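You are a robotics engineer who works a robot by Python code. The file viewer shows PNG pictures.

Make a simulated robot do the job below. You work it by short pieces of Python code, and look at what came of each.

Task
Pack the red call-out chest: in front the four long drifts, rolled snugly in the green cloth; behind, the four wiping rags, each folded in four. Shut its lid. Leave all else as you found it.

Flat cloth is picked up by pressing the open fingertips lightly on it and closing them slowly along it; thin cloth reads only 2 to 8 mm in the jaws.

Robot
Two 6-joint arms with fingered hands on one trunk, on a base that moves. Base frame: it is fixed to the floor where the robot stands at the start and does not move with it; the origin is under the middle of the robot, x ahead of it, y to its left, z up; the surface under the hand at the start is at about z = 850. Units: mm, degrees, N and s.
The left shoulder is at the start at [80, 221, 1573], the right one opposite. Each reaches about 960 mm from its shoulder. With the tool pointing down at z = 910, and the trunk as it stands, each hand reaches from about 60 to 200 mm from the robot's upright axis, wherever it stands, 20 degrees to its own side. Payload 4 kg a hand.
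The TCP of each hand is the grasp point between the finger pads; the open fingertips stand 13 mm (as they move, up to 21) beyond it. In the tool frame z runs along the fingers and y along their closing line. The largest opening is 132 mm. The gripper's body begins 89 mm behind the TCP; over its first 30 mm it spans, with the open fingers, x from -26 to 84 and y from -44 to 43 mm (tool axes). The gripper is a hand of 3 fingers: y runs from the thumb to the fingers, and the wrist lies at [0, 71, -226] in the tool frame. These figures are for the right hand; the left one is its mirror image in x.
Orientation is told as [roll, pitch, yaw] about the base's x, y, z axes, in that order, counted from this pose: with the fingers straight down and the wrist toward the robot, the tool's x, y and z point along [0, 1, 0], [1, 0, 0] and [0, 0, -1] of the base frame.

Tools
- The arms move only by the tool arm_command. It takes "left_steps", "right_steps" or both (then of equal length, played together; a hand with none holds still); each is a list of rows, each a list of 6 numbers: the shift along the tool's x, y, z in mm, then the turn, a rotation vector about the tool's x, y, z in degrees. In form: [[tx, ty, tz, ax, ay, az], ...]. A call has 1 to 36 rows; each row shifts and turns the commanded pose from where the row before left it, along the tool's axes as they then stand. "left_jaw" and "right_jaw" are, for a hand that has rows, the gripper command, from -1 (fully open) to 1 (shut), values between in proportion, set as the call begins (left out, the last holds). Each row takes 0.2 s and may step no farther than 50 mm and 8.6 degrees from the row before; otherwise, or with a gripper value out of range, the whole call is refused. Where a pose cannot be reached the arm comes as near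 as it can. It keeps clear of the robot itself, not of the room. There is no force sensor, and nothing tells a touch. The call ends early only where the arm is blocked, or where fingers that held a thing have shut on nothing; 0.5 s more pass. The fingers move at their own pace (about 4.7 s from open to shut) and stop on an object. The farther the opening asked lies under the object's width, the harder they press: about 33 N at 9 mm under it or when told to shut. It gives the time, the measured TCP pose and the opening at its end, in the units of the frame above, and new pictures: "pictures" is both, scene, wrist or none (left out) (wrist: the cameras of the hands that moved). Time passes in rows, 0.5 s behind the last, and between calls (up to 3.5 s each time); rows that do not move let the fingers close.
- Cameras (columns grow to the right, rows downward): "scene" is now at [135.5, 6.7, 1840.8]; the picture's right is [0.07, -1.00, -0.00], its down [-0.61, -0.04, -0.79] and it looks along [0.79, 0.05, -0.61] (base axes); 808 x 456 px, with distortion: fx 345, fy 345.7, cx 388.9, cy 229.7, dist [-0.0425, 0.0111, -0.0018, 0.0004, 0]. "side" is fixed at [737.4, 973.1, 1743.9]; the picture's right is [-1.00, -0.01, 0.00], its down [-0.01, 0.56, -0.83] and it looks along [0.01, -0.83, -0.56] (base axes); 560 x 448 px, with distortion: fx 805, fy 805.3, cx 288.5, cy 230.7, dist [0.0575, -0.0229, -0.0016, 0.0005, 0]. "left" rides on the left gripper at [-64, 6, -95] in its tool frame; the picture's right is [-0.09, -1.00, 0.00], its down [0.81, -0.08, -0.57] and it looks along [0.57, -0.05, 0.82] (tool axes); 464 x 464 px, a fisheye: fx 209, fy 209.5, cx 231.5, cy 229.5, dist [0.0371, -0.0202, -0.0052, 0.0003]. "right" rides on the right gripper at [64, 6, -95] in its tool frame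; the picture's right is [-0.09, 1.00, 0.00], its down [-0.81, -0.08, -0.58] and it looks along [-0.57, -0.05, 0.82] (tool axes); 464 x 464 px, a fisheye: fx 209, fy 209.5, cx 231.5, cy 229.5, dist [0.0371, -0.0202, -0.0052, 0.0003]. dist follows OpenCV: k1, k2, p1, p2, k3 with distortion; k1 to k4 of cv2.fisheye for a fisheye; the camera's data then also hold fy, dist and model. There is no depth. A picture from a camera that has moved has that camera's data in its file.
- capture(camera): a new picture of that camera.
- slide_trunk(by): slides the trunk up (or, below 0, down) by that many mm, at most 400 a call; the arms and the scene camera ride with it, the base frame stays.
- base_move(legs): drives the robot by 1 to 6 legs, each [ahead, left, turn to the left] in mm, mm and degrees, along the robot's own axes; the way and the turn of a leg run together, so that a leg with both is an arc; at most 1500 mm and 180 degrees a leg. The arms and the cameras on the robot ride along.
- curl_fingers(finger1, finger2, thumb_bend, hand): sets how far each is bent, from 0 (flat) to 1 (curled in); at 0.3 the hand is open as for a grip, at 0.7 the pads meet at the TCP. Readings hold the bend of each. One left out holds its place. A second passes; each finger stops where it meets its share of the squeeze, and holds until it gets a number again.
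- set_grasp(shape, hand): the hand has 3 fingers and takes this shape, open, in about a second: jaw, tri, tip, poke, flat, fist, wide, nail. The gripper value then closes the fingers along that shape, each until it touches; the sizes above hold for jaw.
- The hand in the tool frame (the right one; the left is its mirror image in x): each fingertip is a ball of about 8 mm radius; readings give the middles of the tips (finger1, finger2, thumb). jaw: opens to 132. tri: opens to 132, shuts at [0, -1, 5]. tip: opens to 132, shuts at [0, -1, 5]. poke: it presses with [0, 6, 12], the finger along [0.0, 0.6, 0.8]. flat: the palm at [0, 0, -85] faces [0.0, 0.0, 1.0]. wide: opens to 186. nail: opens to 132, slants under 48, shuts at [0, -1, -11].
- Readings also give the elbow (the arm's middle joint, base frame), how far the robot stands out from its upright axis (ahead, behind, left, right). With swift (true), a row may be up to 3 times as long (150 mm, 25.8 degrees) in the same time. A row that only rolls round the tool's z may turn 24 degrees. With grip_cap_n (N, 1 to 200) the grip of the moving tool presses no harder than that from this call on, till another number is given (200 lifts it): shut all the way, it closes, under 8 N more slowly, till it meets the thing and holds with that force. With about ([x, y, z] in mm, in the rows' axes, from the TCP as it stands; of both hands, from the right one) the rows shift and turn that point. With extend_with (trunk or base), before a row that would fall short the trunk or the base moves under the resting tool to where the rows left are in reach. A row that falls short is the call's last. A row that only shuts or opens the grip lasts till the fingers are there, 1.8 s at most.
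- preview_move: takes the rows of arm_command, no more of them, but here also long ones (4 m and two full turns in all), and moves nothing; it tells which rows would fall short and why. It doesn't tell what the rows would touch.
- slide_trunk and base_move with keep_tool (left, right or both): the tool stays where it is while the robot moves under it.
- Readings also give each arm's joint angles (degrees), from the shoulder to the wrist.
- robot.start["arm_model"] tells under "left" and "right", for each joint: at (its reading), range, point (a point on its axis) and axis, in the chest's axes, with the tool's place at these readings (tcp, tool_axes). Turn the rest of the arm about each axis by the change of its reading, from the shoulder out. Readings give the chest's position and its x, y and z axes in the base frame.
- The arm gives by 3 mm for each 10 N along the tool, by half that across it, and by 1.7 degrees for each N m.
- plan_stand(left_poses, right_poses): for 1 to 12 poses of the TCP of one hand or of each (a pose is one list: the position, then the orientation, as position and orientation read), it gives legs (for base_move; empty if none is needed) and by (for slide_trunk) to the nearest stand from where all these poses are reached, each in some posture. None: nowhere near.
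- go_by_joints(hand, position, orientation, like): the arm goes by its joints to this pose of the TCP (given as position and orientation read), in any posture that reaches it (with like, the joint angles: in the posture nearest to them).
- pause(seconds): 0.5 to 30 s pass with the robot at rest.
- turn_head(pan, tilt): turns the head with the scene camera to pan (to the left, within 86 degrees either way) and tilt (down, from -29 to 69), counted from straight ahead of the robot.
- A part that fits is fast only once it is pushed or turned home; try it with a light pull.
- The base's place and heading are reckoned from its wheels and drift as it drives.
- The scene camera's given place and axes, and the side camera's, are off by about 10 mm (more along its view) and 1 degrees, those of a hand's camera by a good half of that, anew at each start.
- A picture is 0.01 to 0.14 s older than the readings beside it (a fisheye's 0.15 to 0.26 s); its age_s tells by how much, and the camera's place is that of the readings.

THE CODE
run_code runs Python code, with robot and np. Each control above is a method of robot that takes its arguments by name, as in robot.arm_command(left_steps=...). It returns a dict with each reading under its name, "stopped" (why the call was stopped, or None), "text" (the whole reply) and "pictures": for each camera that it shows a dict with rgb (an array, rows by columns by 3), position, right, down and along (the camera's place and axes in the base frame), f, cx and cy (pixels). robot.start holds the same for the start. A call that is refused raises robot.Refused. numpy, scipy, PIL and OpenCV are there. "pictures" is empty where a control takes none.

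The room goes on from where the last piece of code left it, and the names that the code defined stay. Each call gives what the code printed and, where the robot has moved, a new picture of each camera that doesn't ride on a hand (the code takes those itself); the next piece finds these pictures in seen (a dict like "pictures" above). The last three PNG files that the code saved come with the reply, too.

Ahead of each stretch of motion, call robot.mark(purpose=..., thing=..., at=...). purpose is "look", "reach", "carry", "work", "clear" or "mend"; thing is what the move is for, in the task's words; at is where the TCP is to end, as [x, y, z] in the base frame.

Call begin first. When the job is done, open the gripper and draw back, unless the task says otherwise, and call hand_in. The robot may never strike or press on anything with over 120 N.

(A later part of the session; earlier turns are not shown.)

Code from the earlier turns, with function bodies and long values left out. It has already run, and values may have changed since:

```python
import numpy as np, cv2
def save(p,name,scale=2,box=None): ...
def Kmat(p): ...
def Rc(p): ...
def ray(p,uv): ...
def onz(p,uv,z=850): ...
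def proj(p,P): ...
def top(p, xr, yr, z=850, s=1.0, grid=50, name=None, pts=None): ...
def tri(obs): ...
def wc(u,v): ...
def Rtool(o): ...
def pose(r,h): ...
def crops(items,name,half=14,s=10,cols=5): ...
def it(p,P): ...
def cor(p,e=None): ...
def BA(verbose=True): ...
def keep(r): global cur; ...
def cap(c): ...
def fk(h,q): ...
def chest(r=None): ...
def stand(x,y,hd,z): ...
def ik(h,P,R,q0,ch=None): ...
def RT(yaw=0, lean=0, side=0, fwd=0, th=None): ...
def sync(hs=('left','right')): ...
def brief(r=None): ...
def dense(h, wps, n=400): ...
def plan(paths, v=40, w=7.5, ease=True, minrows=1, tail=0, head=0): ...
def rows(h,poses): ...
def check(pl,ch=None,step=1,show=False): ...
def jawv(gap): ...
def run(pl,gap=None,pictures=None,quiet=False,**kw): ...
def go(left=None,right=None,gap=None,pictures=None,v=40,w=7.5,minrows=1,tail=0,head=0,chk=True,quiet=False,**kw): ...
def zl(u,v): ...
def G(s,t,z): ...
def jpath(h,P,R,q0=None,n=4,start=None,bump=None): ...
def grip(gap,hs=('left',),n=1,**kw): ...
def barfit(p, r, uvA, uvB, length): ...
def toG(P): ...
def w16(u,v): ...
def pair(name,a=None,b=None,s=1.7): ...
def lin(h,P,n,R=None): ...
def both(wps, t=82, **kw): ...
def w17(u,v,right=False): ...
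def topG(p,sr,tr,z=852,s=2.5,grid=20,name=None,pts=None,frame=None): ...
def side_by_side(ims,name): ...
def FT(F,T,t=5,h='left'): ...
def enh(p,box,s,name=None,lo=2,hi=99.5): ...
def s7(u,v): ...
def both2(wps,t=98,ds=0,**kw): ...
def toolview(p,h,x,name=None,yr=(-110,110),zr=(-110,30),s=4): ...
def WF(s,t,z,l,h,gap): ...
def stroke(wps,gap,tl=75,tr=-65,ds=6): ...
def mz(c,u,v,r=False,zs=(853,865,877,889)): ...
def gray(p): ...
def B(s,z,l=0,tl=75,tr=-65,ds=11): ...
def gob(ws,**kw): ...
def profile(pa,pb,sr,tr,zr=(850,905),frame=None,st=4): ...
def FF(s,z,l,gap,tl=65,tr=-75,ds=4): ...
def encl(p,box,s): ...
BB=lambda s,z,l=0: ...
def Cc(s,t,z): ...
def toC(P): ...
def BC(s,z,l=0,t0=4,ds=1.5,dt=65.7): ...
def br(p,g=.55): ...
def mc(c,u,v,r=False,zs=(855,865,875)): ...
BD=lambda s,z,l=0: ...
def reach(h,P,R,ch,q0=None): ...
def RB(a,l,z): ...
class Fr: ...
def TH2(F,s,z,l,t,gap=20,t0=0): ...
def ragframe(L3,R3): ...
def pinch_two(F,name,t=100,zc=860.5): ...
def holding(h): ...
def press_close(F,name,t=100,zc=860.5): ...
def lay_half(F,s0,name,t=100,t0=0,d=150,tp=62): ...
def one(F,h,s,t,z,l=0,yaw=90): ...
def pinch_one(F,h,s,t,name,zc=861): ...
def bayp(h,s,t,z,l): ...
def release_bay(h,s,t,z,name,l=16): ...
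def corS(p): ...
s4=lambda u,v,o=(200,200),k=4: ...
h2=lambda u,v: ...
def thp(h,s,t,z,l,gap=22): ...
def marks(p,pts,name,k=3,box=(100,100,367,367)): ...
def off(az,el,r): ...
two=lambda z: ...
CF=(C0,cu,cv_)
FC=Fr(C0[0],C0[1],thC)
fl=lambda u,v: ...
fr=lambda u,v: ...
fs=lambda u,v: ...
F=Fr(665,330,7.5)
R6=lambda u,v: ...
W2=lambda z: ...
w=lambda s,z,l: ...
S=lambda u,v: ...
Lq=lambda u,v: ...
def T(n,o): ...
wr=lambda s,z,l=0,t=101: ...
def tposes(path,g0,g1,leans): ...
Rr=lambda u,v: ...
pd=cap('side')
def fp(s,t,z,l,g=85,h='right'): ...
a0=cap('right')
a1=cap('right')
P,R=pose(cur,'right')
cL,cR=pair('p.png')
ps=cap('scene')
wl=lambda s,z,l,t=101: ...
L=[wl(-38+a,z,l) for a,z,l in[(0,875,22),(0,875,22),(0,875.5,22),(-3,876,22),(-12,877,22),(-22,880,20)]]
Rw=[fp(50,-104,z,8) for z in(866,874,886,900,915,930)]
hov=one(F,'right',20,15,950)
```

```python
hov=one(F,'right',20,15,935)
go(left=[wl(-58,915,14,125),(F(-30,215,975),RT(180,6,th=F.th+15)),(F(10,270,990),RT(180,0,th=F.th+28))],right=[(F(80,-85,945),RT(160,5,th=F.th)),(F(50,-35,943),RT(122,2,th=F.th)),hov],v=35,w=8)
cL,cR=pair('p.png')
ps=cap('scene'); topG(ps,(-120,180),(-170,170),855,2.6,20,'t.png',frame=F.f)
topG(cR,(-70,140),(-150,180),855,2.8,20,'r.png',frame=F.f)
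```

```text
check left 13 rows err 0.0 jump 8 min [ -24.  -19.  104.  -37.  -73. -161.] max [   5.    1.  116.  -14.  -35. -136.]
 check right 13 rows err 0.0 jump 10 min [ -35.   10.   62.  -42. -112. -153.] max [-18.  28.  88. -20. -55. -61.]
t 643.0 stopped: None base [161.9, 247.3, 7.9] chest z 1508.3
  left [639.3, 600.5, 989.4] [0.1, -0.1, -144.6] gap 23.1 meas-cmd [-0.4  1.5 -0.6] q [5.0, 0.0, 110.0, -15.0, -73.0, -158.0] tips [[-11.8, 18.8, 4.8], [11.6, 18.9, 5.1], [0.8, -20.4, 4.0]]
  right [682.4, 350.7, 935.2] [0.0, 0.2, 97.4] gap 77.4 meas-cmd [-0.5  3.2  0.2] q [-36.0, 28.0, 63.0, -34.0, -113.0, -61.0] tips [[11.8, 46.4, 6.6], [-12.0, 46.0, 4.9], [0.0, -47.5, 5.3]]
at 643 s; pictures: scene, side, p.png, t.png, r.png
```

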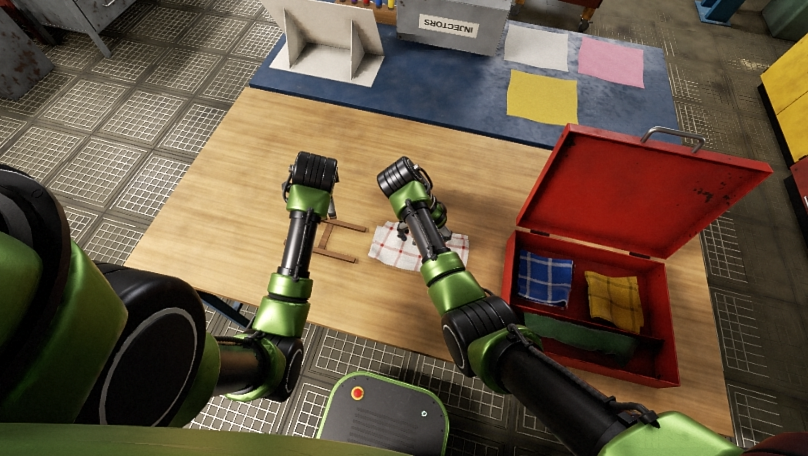

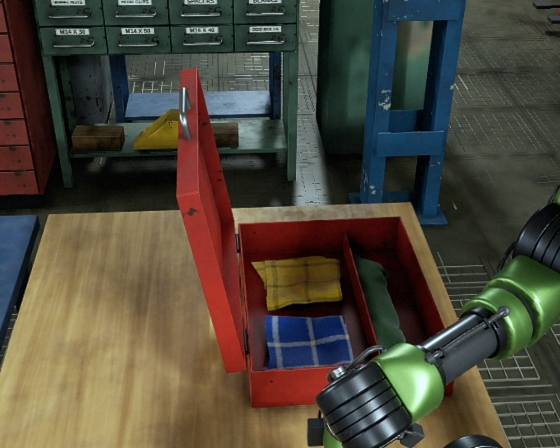

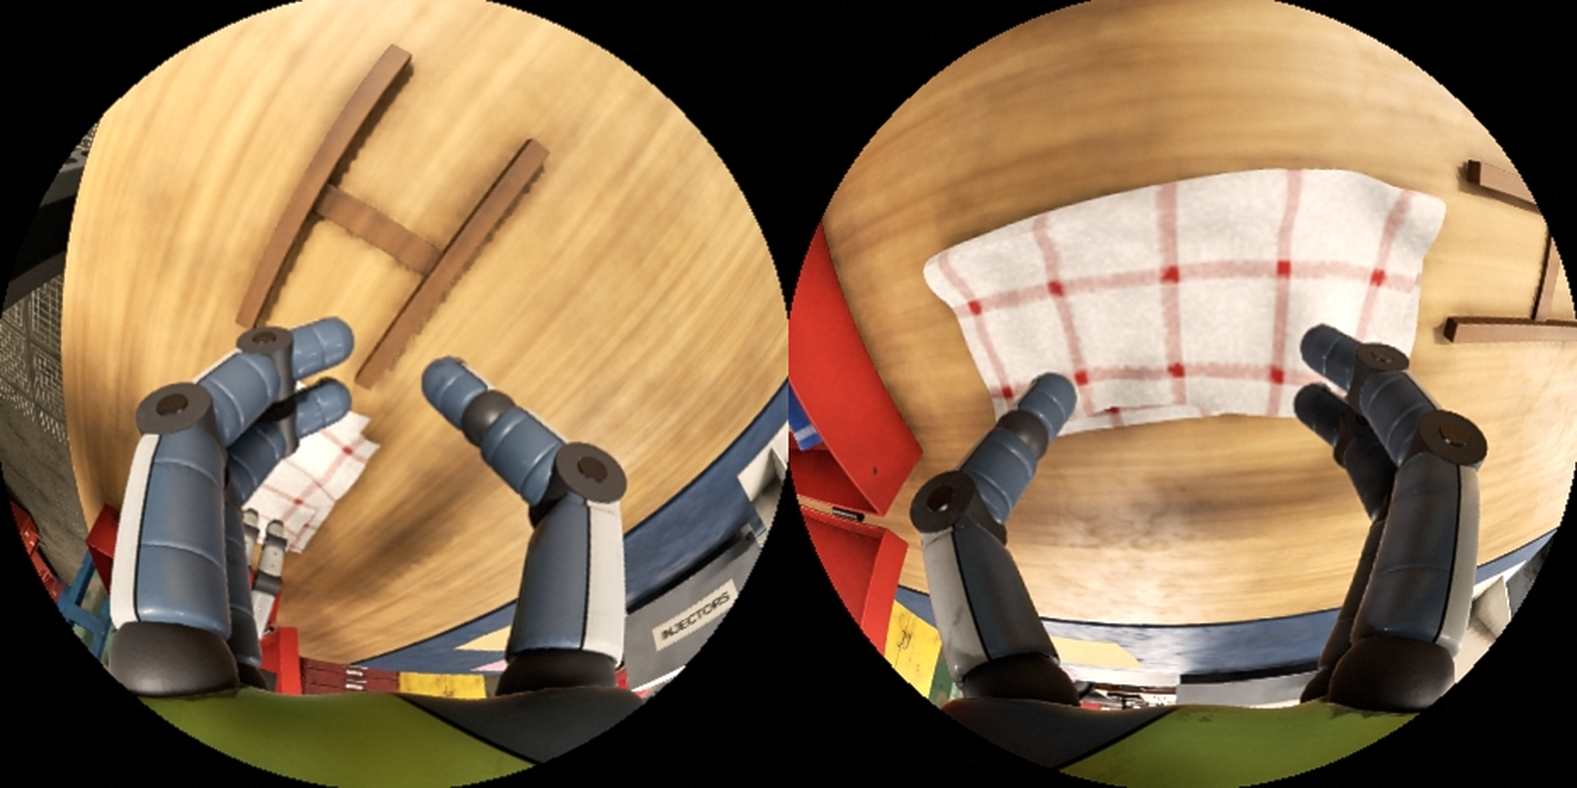

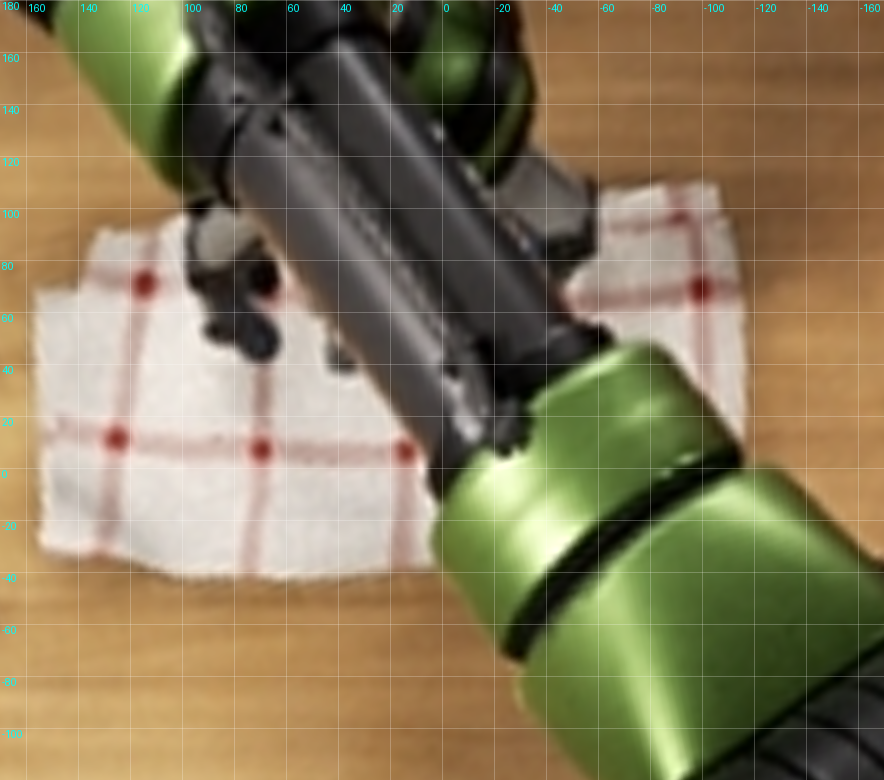

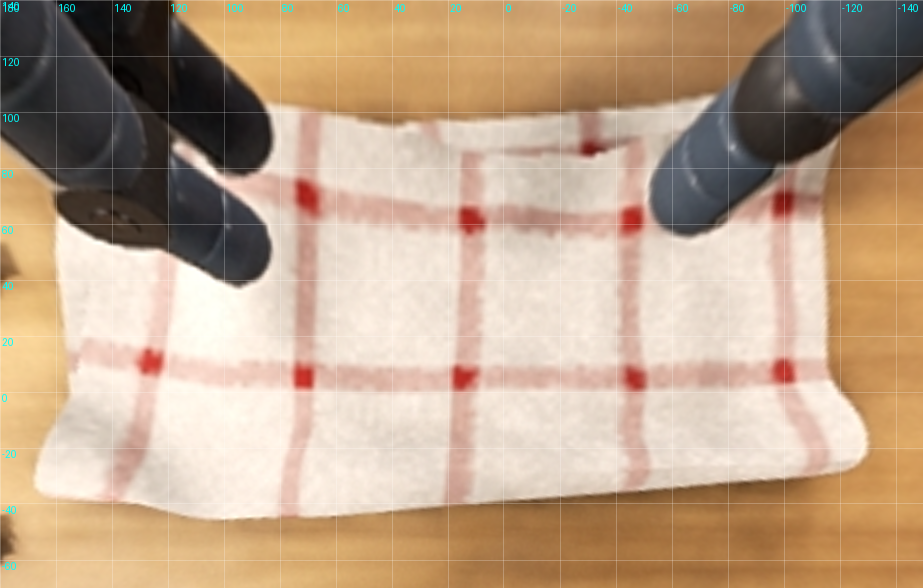

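```python
c=F(0,17,0); F3=Fr(c[0],c[1],9)
robot.mark(purpose='reach',thing='white wiping rag',at=F3(-8,0,861).round().tolist())
go(right=[one(F3,'right',-4,0,900),one(F3,'right',-8,0,875)],v=22,quiet=True)
go(right=[one(F3,'right',-8,0,861.5)],v=5,quiet=True)
print(F3.to(pose(cur,'right')[0]).round(1),cur['right_fingertips'])
a0=cap('right')
robot.mark(purpose='work',thing='white wiping rag',at=F3(-8,0,861).round().tolist())
grip(18,('right',),n=12,grip_cap_n=15)
print(holding('right'))
cR=cap('right'); pair('p.png',a0,cR)
cL=cap('left'); save(cL,'l.png',5,(110,200,260,350))
ps=cap('scene'); save(ps,'s.png',7,(360,200,490,295))
```

```text
check right 5 rows err 0.0 jump 3 min [ -37.   25.   56.  -34. -112.  -61.] max [ -36.   27.   62.  -32. -105.  -56.]
 check right 4 rows err 0.0 jump 1 min [ -37.   26.   52.  -32. -105.  -56.] max [ -37.   27.   55.  -32. -103.  -54.]
[ -7.8   3.8 865. ] [[12.2, 45.2, 5.1], [-11.8, 44.4, 4.8], [0.4, -48.7, 4.4]]
t 649.7 stopped: None base [161.9, 247.3, 7.9] chest z 1508.3
  left [639.3, 601.0, 989.6] [0.1, -0.1, -144.6] gap 23.1 meas-cmd [-0.4  2.  -0.4] q [5.0, 1.0, 110.0, -15.0, -73.0, -158.0] tips [[-11.8, 18.8, 4.8], [11.6, 18.9, 5.1], [0.8, -20.4, 4.0]]
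  right [654.9, 349.3, 864.0] [-0.1, 0.0, 99.0] gap 13.6 meas-cmd [0.  3.7 2.5] q [-38.0, 26.0, 54.0, -32.0, -104.0, -54.0] tips [[11.7, 11.2, 4.5], [-12.1, 12.9, 3.1], [0.0, -11.7, 3.0]]
23.75
at 650 s; pictures: scene, side, p.png, l.png, s.png
```

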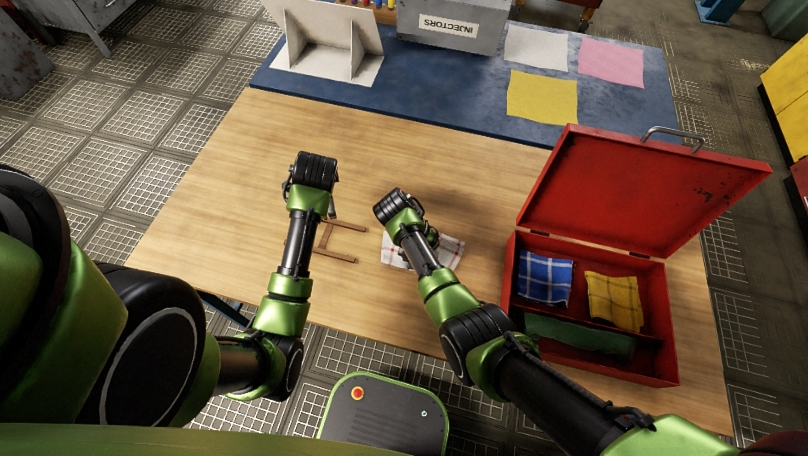

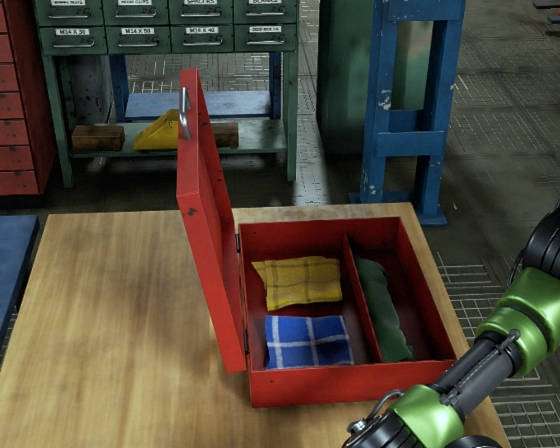

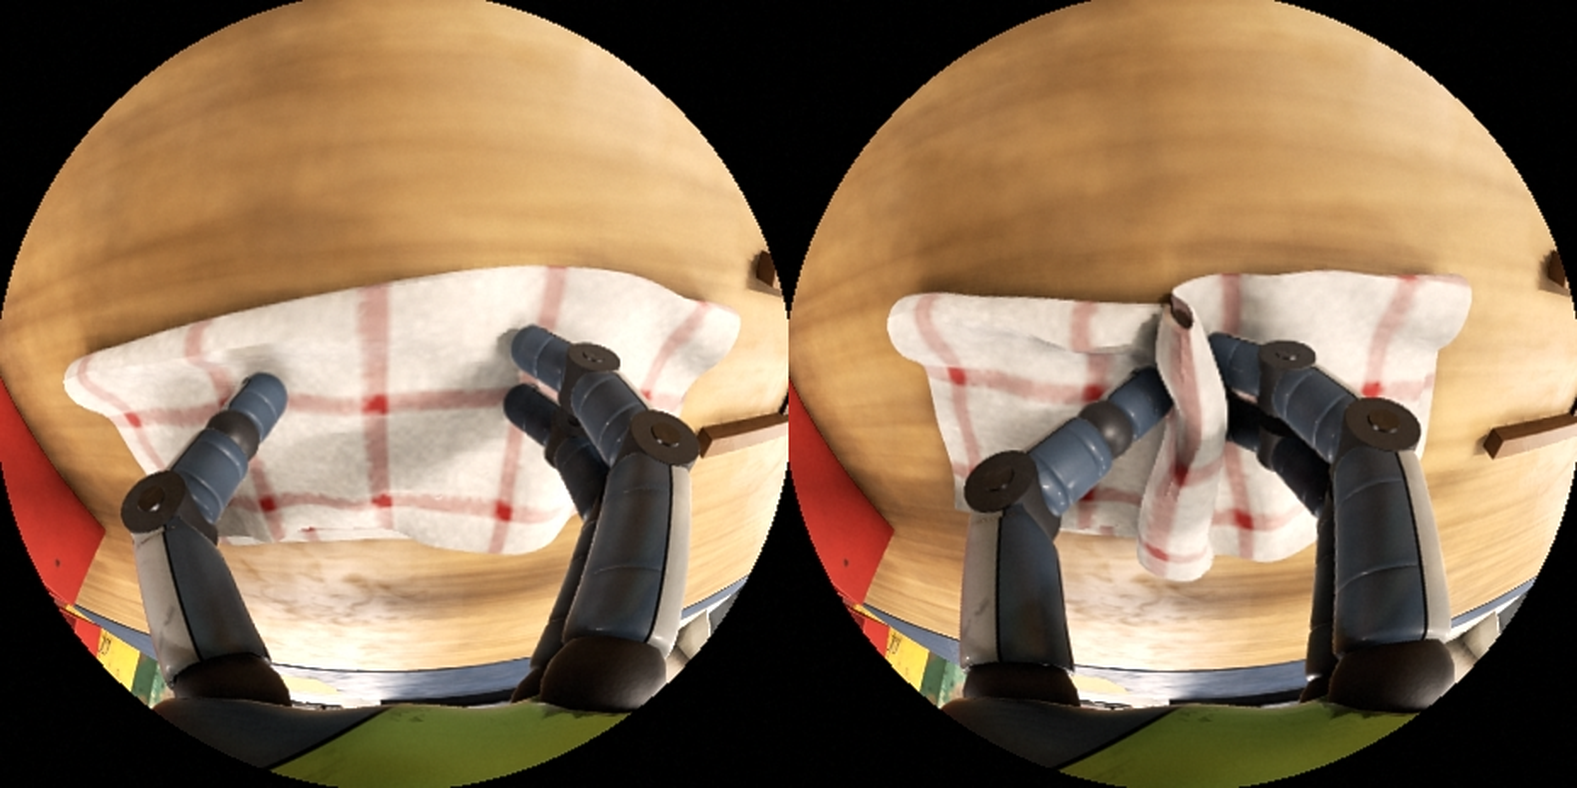

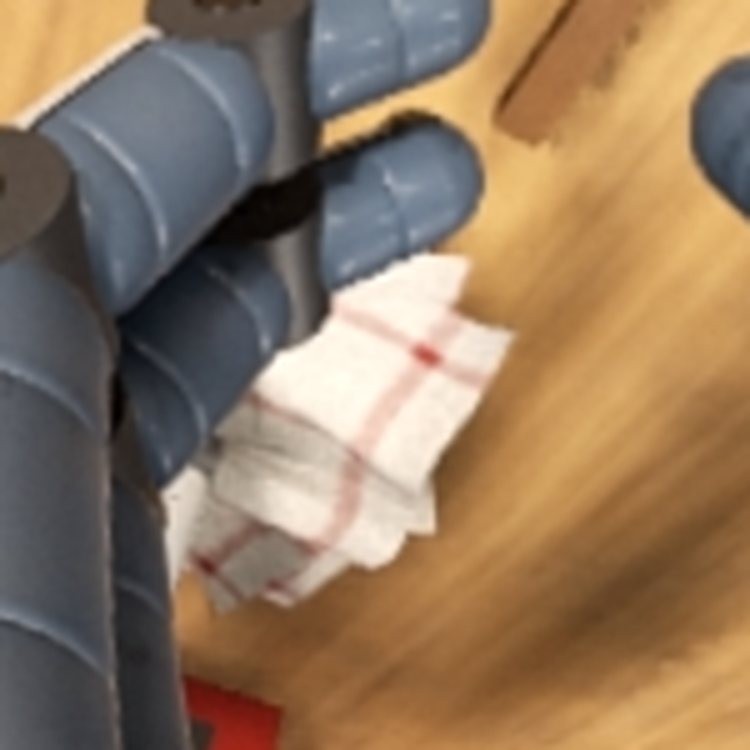

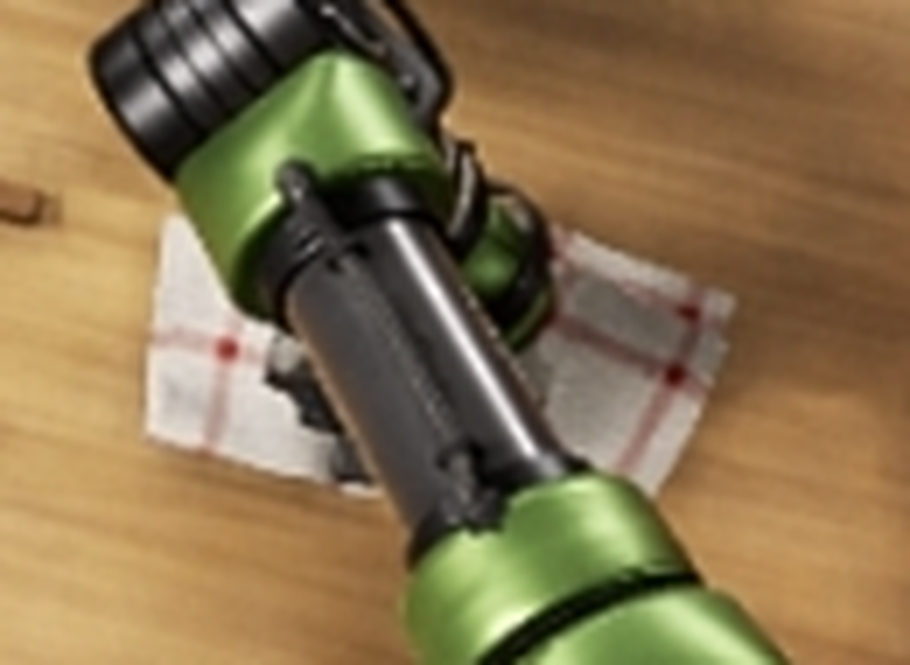

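```python
S=lambda u,v:s4(u,v,(360,200),7)
for n,uv in[('low far R',(737,297)),('low far L',(166,215)),('fold L',(147,437)),('fold R',(655,495))]:
    print(n,F.to(onz(cor(ps),S(*uv),853)[0]).round(0))
topG(cR,(-70,140),(-150,180),855,2.8,20,'r.png',frame=F3.f)
save(cR,'l.png',5,(150,150,330,360))
```

```text
low far R [  87. -102.  853.]
low far L [ 58. 134. 853.]
fold L [-41. 113. 853.]
fold R [ -9. -86. 853.]
at 650 s; pictures: r.png, l.png
```

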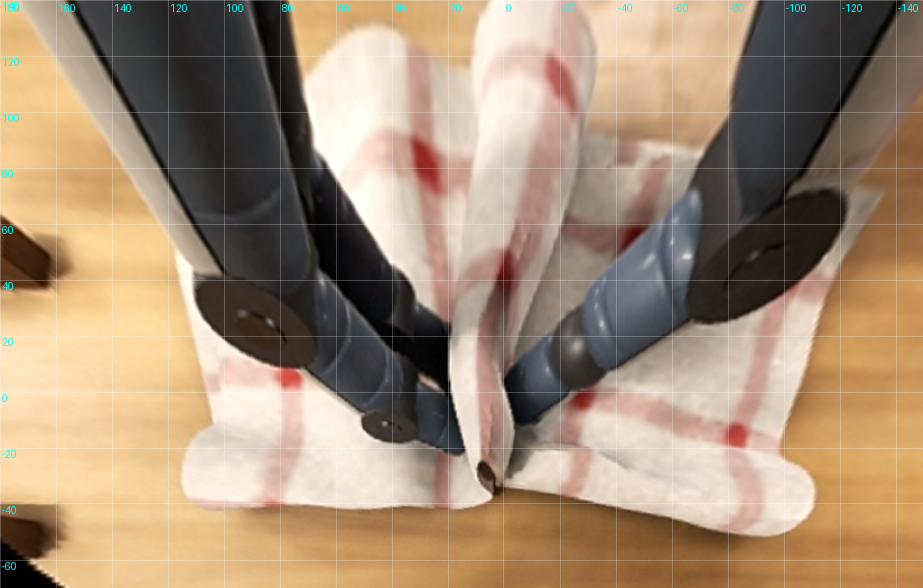

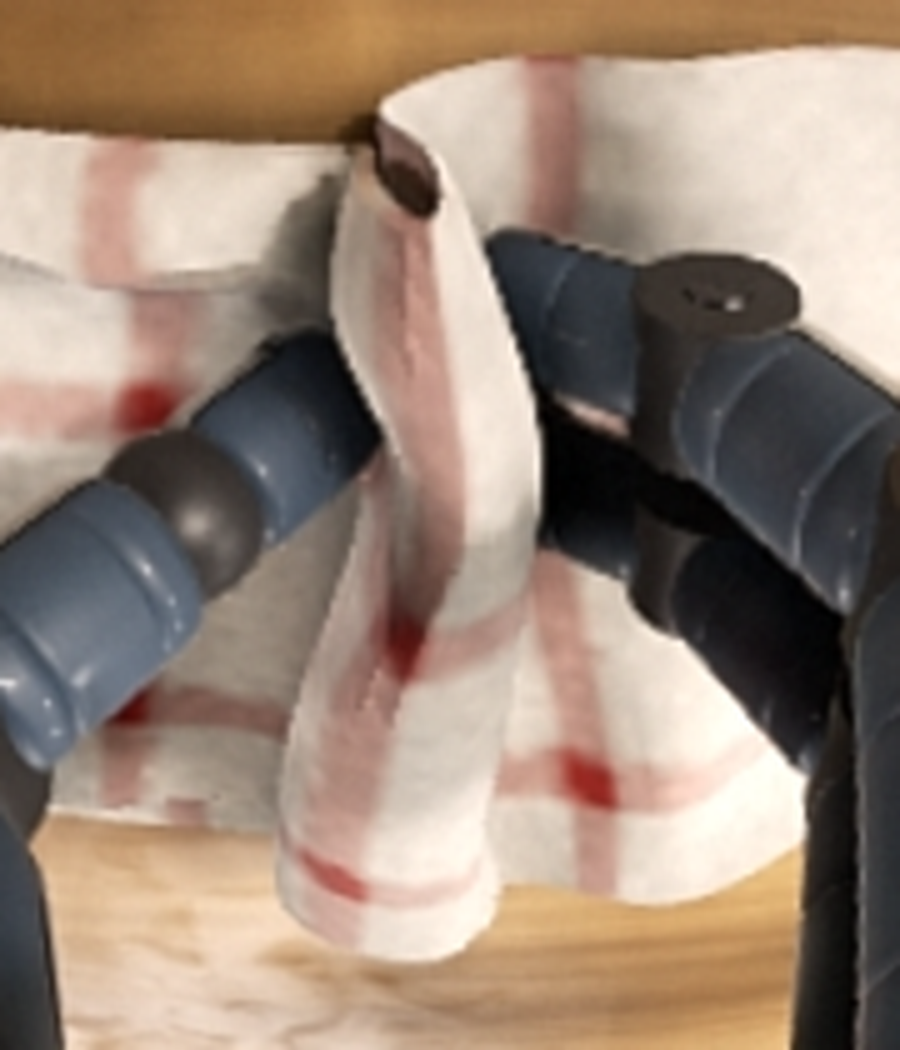

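```python
robot.mark(purpose='work',thing='white wiping rag',at=F3(25,0,862).round().tolist())
o=lambda s,z,t=0:one(F3,'right',s,t,z)
run({'right':[o(-8,866),o(-8,869),o(-7,870),o(-2,870),o(8,870),o(18,870),o(24,869),o(25,865),o(25,862)]},gap=36,quiet=True)
print(F3.to(pose(cur,'right')[0]).round(1),cur['right_fingertips'])
a0=cap('right')
grip(0,('right',),n=9,grip_cap_n=15)
print(holding('right'))
cR=cap('right'); pair('p.png',a0,cR)
ps=cap('scene'); save(ps,'s.png',7,(360,200,490,295))
```

```text
[ 25.3   3.8 865.1] [[12.5, 26.1, 5.7], [-12.3, 25.9, 4.7], [-0.2, -26.8, 4.1]]
t 656.3 stopped: None base [161.9, 247.3, 7.9] chest z 1508.3
  left [639.2, 601.1, 989.7] [0.1, -0.1, -144.6] gap 23.1 meas-cmd [-0.5  2.1 -0.3] q [5.0, 1.0, 110.0, -15.0, -73.0, -158.0] tips [[-11.8, 18.8, 4.8], [11.6, 18.9, 5.1], [0.8, -20.4, 4.0]]
  right [688.6, 355.3, 865.6] [-0.3, 0.0, 99.0] gap 0.0 meas-cmd [1.1 4.5 3.6] q [-36.0, 33.0, 43.0, -32.0, -99.0, -54.0] tips [[12.0, 5.7, 5.4], [-11.5, 5.0, 5.7], [-0.6, -12.4, 4.5]]
17.75
at 658 s; pictures: scene, side, p.png, s.png
```

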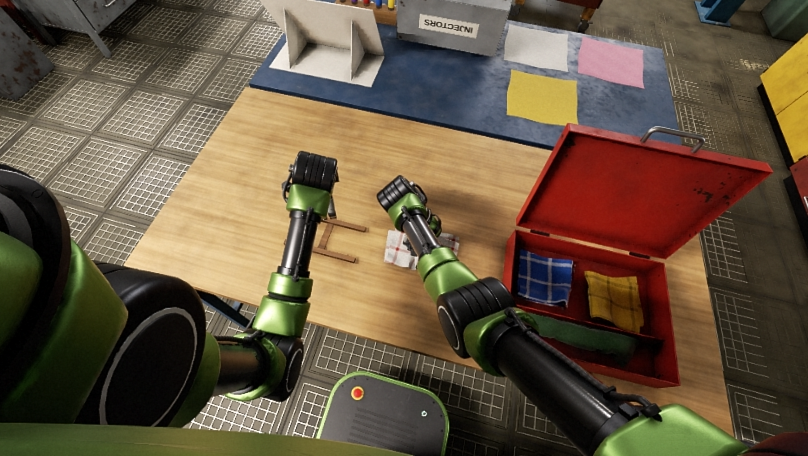

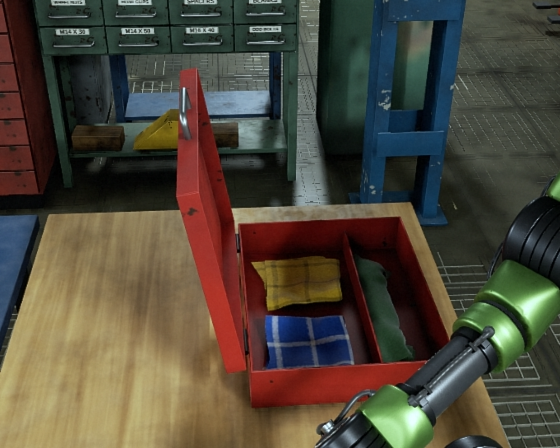

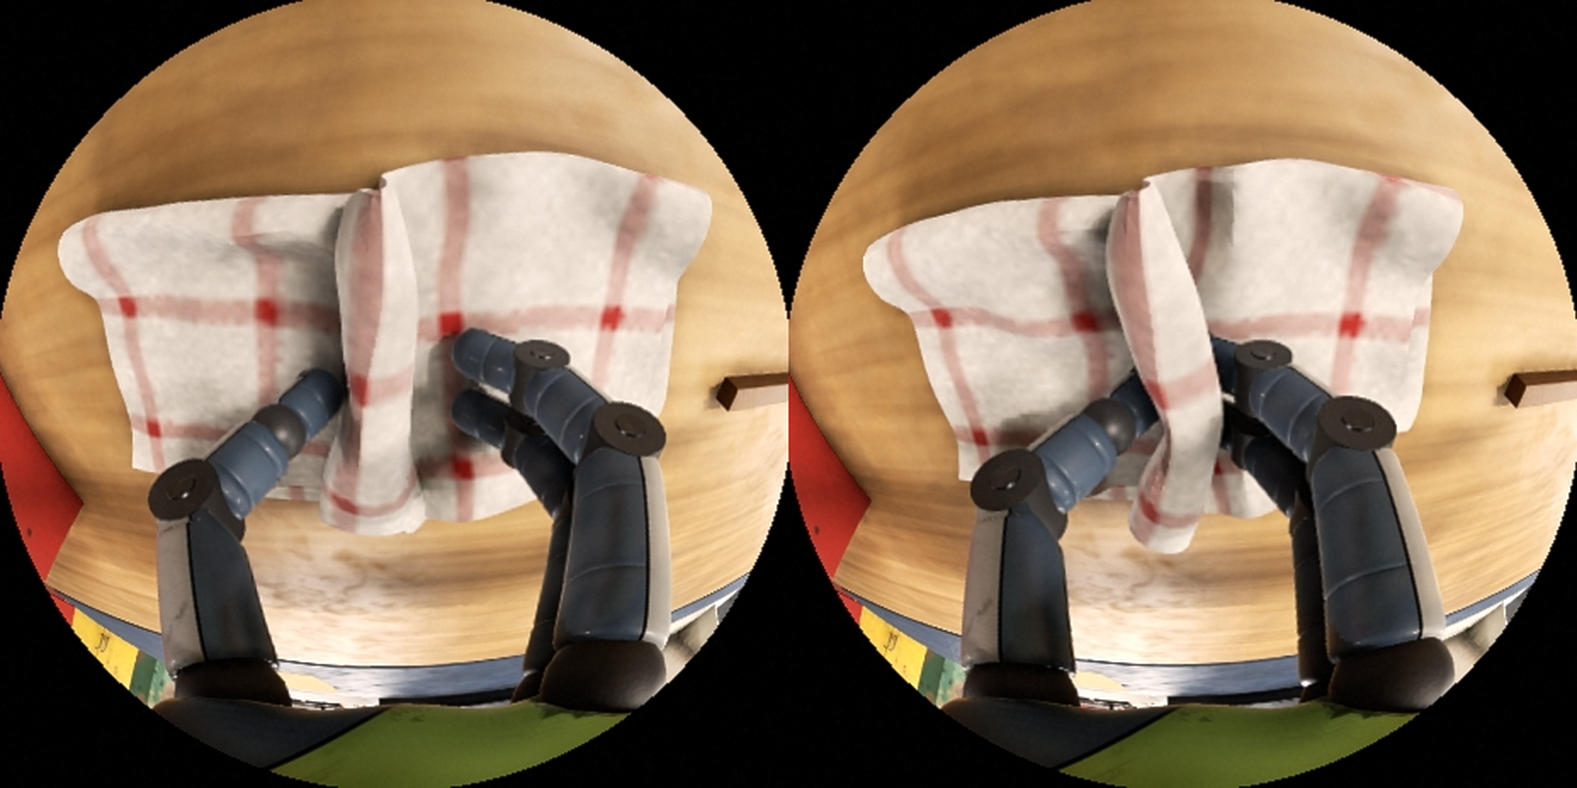

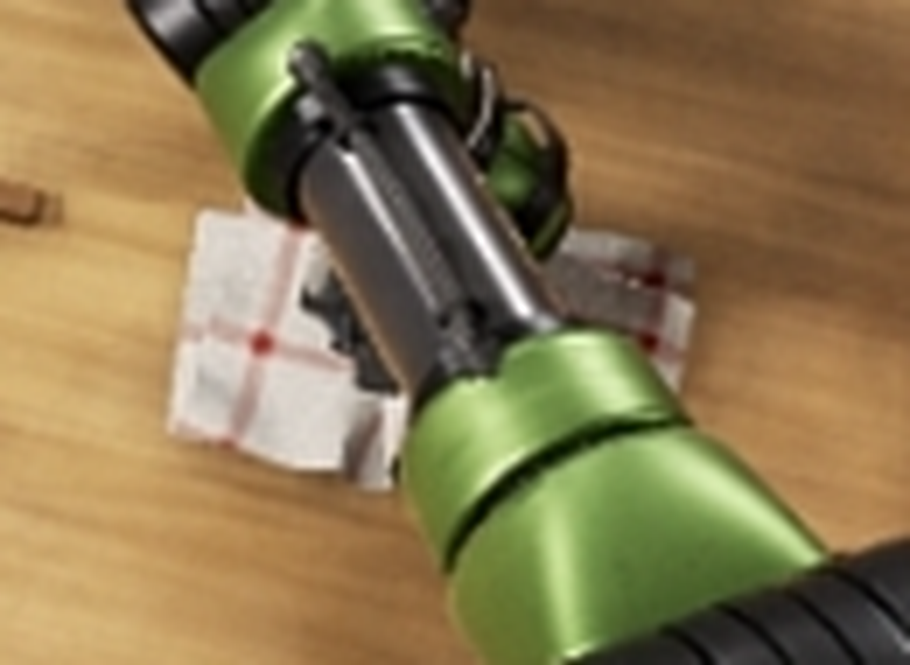

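```python
robot.mark(purpose='carry',thing='white wiping rag',at=F3(25,-25,985).round().tolist())
go(right=[o(25,885),o(25,930)],v=14,quiet=True,tail=0)
a0=cap('right'); print(holding('right'))
b0=cap('left')
pair('p.png',b0,a0)
```

```text
check right 6 rows err 0.0 jump 4 min [ -35.   29.   43.  -34. -110.  -62.] max [-35.  33.  59. -33. -99. -54.]
16.549999999999997
at 661 s; pictures: scene, side, p.png
```

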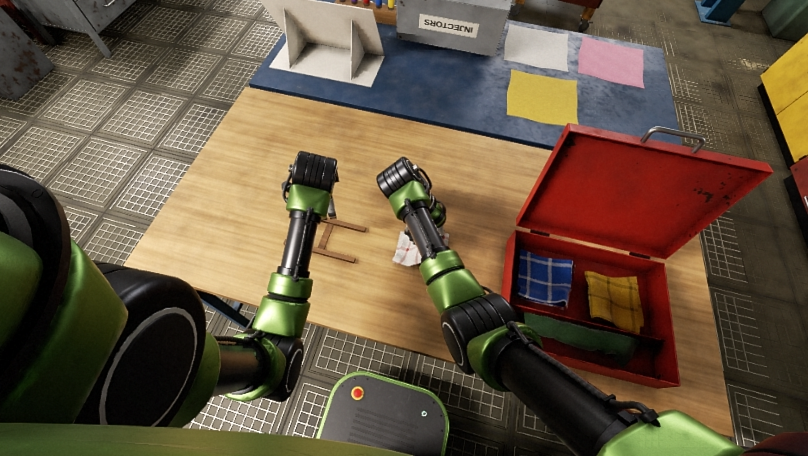

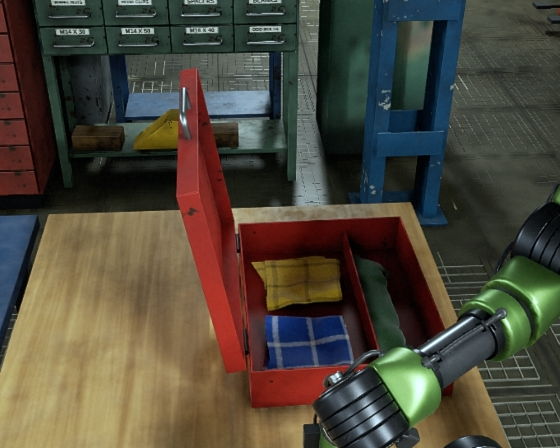

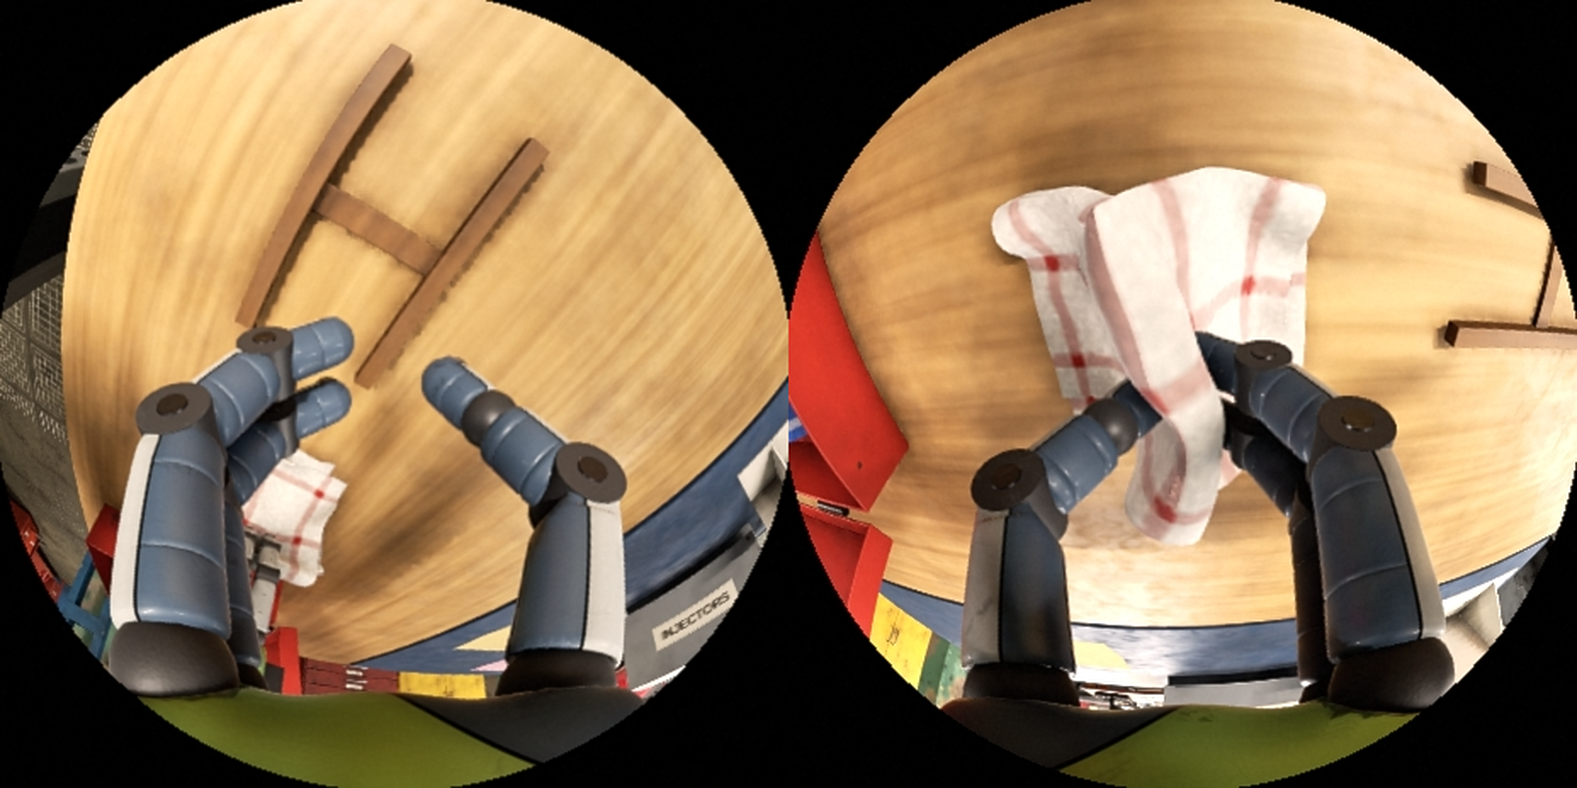

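```python
ps=cap('scene')
topG(ps,(-40,350),(-240,240),925,2.2,20,'t.png',frame=CF)
topG(ps,(80,330),(-220,220),860,2.5,20,'r.png',frame=CF)
print(FC.th,FC(0,0,0))
for t,z,l in[(-150,1060,0),(0,1060,0),(150,1040,0),(230,1000,0),(190,970,3),(140,940,8),(100,910,12),(70,892,15),(20,885,0),(20,885,-10)]:
    print(t,z,l,end=''); check({'right':[bayp('right',203,t,z,l)]})
```

```text
8.2 [ 539.37468851 -117.39994988    0.        ]
-150 1060 0 check right 1 rows err 0.0 jump 45 min [  -4.   14.  104.  -44. -114. -107.] max [  -4.   14.  104.  -44. -114. -107.]
0 1060 0 check right 1 rows err 0.0 jump 58 min [  15.   17.  101.  -39. -102. -119.] max [  15.   17.  101.  -39. -102. -119.]
150 1040 0 check right 1 rows err 0.0 jump 67 min [  31.   24.   86.  -33.  -87. -127.] max [  31.   24.   86.  -33.  -87. -127.]
230 1000 0 check right 1 rows err 0.0 jump 74 min [  38.   31.   68.  -32.  -74. -126.] max [  38.   31.   68.  -32.  -74. -126.]
190 970 3 check right 1 rows err 0.0 jump 70 min [  34.   25.   72.  -36.  -73. -121.] max [  34.   25.   72.  -36.  -73. -121.]
140 940 8 check right 1 rows err 0.0 jump 63 min [  27.   19.   75.  -44.  -73. -112.] max [  27.   19.   75.  -44.  -73. -112.]
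100 910 12 check right 1 rows err 0.0 jump 57 min [  21.   16.   73.  -50.  -73. -103.] max [  21.   16.   73.  -50.  -73. -103.]
70 892 15 check right 1 rows err 0.0 jump 53 min [ 17.  14.  71. -55. -74. -96.] max [ 17.  14.  71. -55. -74. -96.]
20 885 0 check right 1 rows err 0.0 jump 53 min [  17.   14.   75.  -39.  -78. -103.] max [  17.   14.   75.  -39.  -78. -103.]
20 885 -10 check right 1 rows err 0.0 jump 58 min [  22.   16.   73.  -28.  -79. -109.] max [  22.   16.   73.  -28.  -79. -109.]
at 661 s; pictures: t.png, r.png
```

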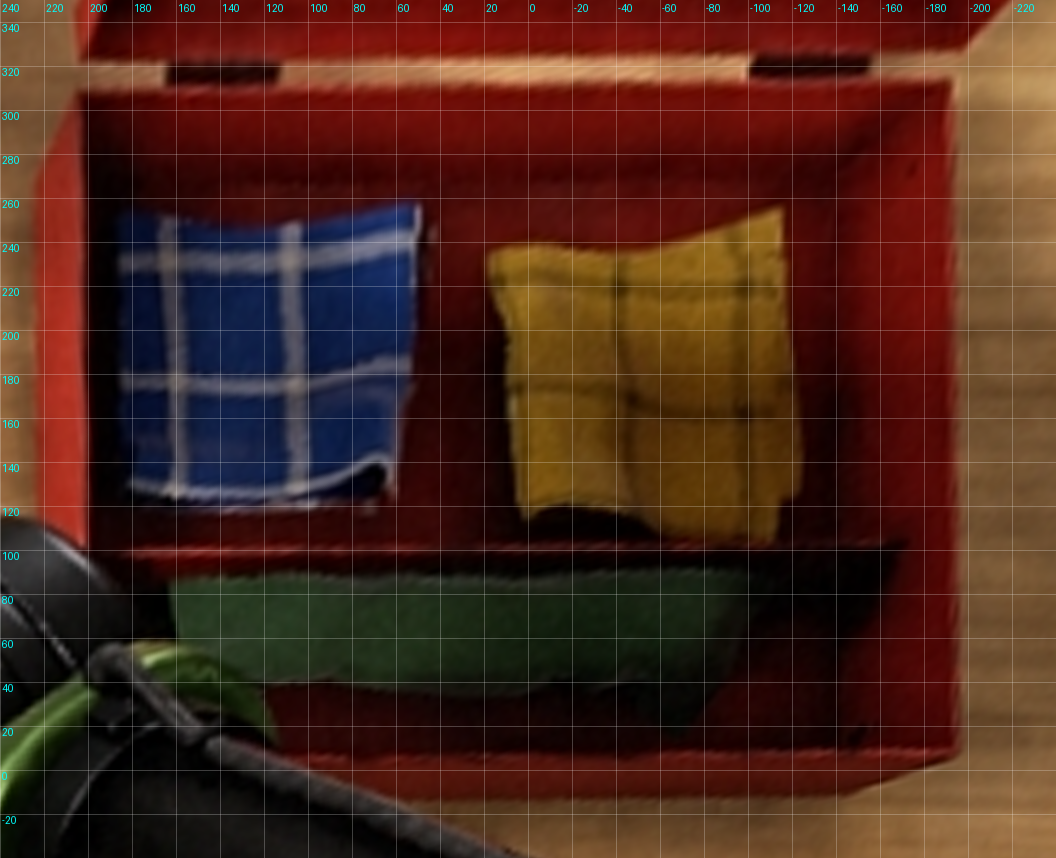

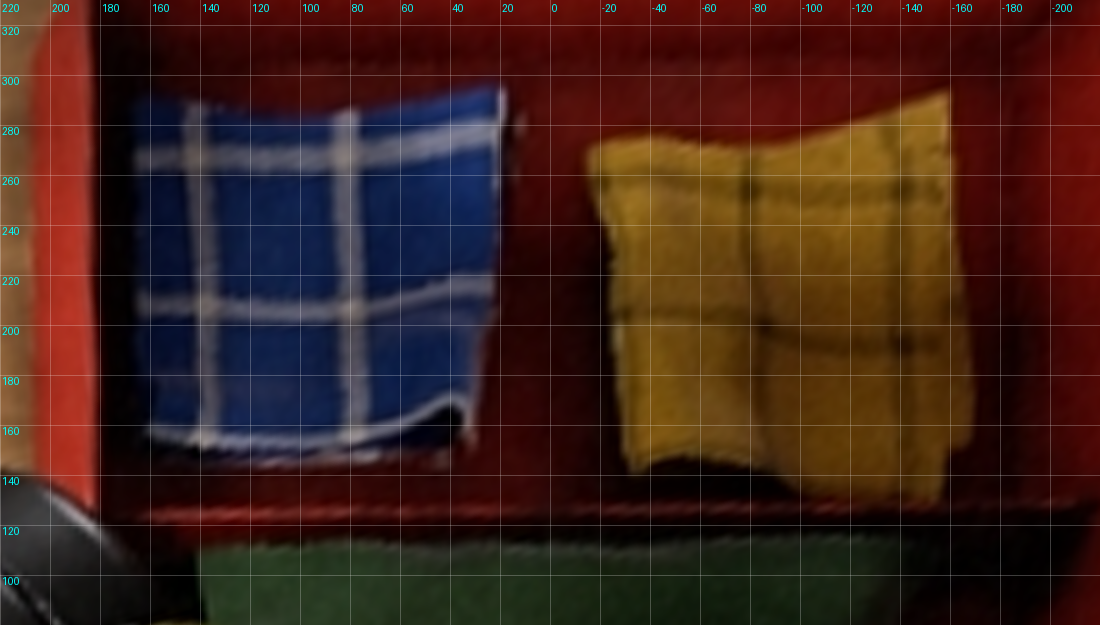

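```python
w=lambda t,z,l=0,s=204:bayp('right',s,t,z,l)
robot.mark(purpose='carry',thing='white wiping rag',at=w(245,1040)[0].round().tolist())
go(right=[o(25,968,-12),(F3(38,-75,1025),RT(95,0,th=8.6)),(w(-215,1058)[0],RT(95,0,th=8.2)),w(-20,1062),w(150,1058),w(245,1040)],v=32,tail=2)
print(holding('right'))
cR=cap('right'); save(cR,'r.png',2.2)
pd=cap('side'); save(pd,'d.png',4,(220,100,440,320))
ps=cap('scene'); save(ps,'s.png',4,(560,200,760,400))
```

```text
check right 27 rows err 6.8 jump 7 min [ -35.   13.   64.  -45. -116. -130.] max [ 39.  34. 106. -31. -78. -64.]
Traceback (most recent call last):
  File "code245", line 3, in <module>
    go(right=[o(25,968,-12),(F3(38,-75,1025),RT(95,0,th=8.6)),(w(-215,1058)[0],RT(95,0,th=8.2)),w(-20,1062),w(150,1058),w(245,1040)],v=32,tail=2)
    ~~^^^^^^^^^^^^^^^^^^^^^^^^^^^^^^^^^^^^^^^^^^^^^^^^^^^^^^^^^^^^^^^^^^^^^^^^^^^^^^^^^^^^^^^^^^^^^^^^^^^^^^^^^^^^^^^^^^^^^^^^^^^^^^^^^^^^^^^^^^^
  File "code8", line 77, in go
    if chk and not check(pl): raise RuntimeError('path not reachable')
                              ^^^^^^^^^^^^^^^^^^^^^^^^^^^^^^^^^^^^^^^^
RuntimeError: path not reachable
at 661 s; pictures: none, as the robot has not moved
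```

```python
go(right=[(F3(25,-12,968),RT(94,0,0,4,th=9)),(F3(38,-75,1025),RT(98,0,0,8,th=8.6)),(w(-215,1058)[0],RT(97,0,0,6,th=8.2)),w(-20,1062),w(150,1058),w(245,1040)],v=32,tail=2)
print(holding('right'))
cR=cap('right'); save(cR,'r.png',2.2)
pd=cap('side'); save(pd,'d.png',4,(220,100,440,320))
ps=cap('scene'); save(ps,'s.png',4,(560,200,760,400))
```

```text
check right 27 rows err 0.0 jump 10 min [ -36.   11.   66.  -45. -114. -130.] max [ 39.  34. 109. -31. -78. -65.]
t 666.9 stopped: None base [161.9, 247.3, 7.9] chest z 1508.3
  left [639.8, 599.3, 990.0] [0.0, -0.1, -144.6] gap 23.1 meas-cmd [0.1 0.3 0. ] q [5.0, 1.0, 110.0, -15.0, -73.0, -158.0] tips [[-11.8, 18.8, 4.8], [11.6, 18.9, 5.1], [0.8, -20.4, 4.0]]
  right [775.2, -327.7, 1041.0] [-0.2, 0.0, 98.4] gap 0.0 meas-cmd [-1.   3.1  1. ] q [39.0, 32.0, 74.0, -30.0, -79.0, -131.0] tips [[12.0, 5.7, 5.4], [-11.5, 5.0, 5.7], [0.0, -11.2, 3.9]]
16.549999999999997
at 668 s; pictures: scene, side, r.png, d.png, s.png
```

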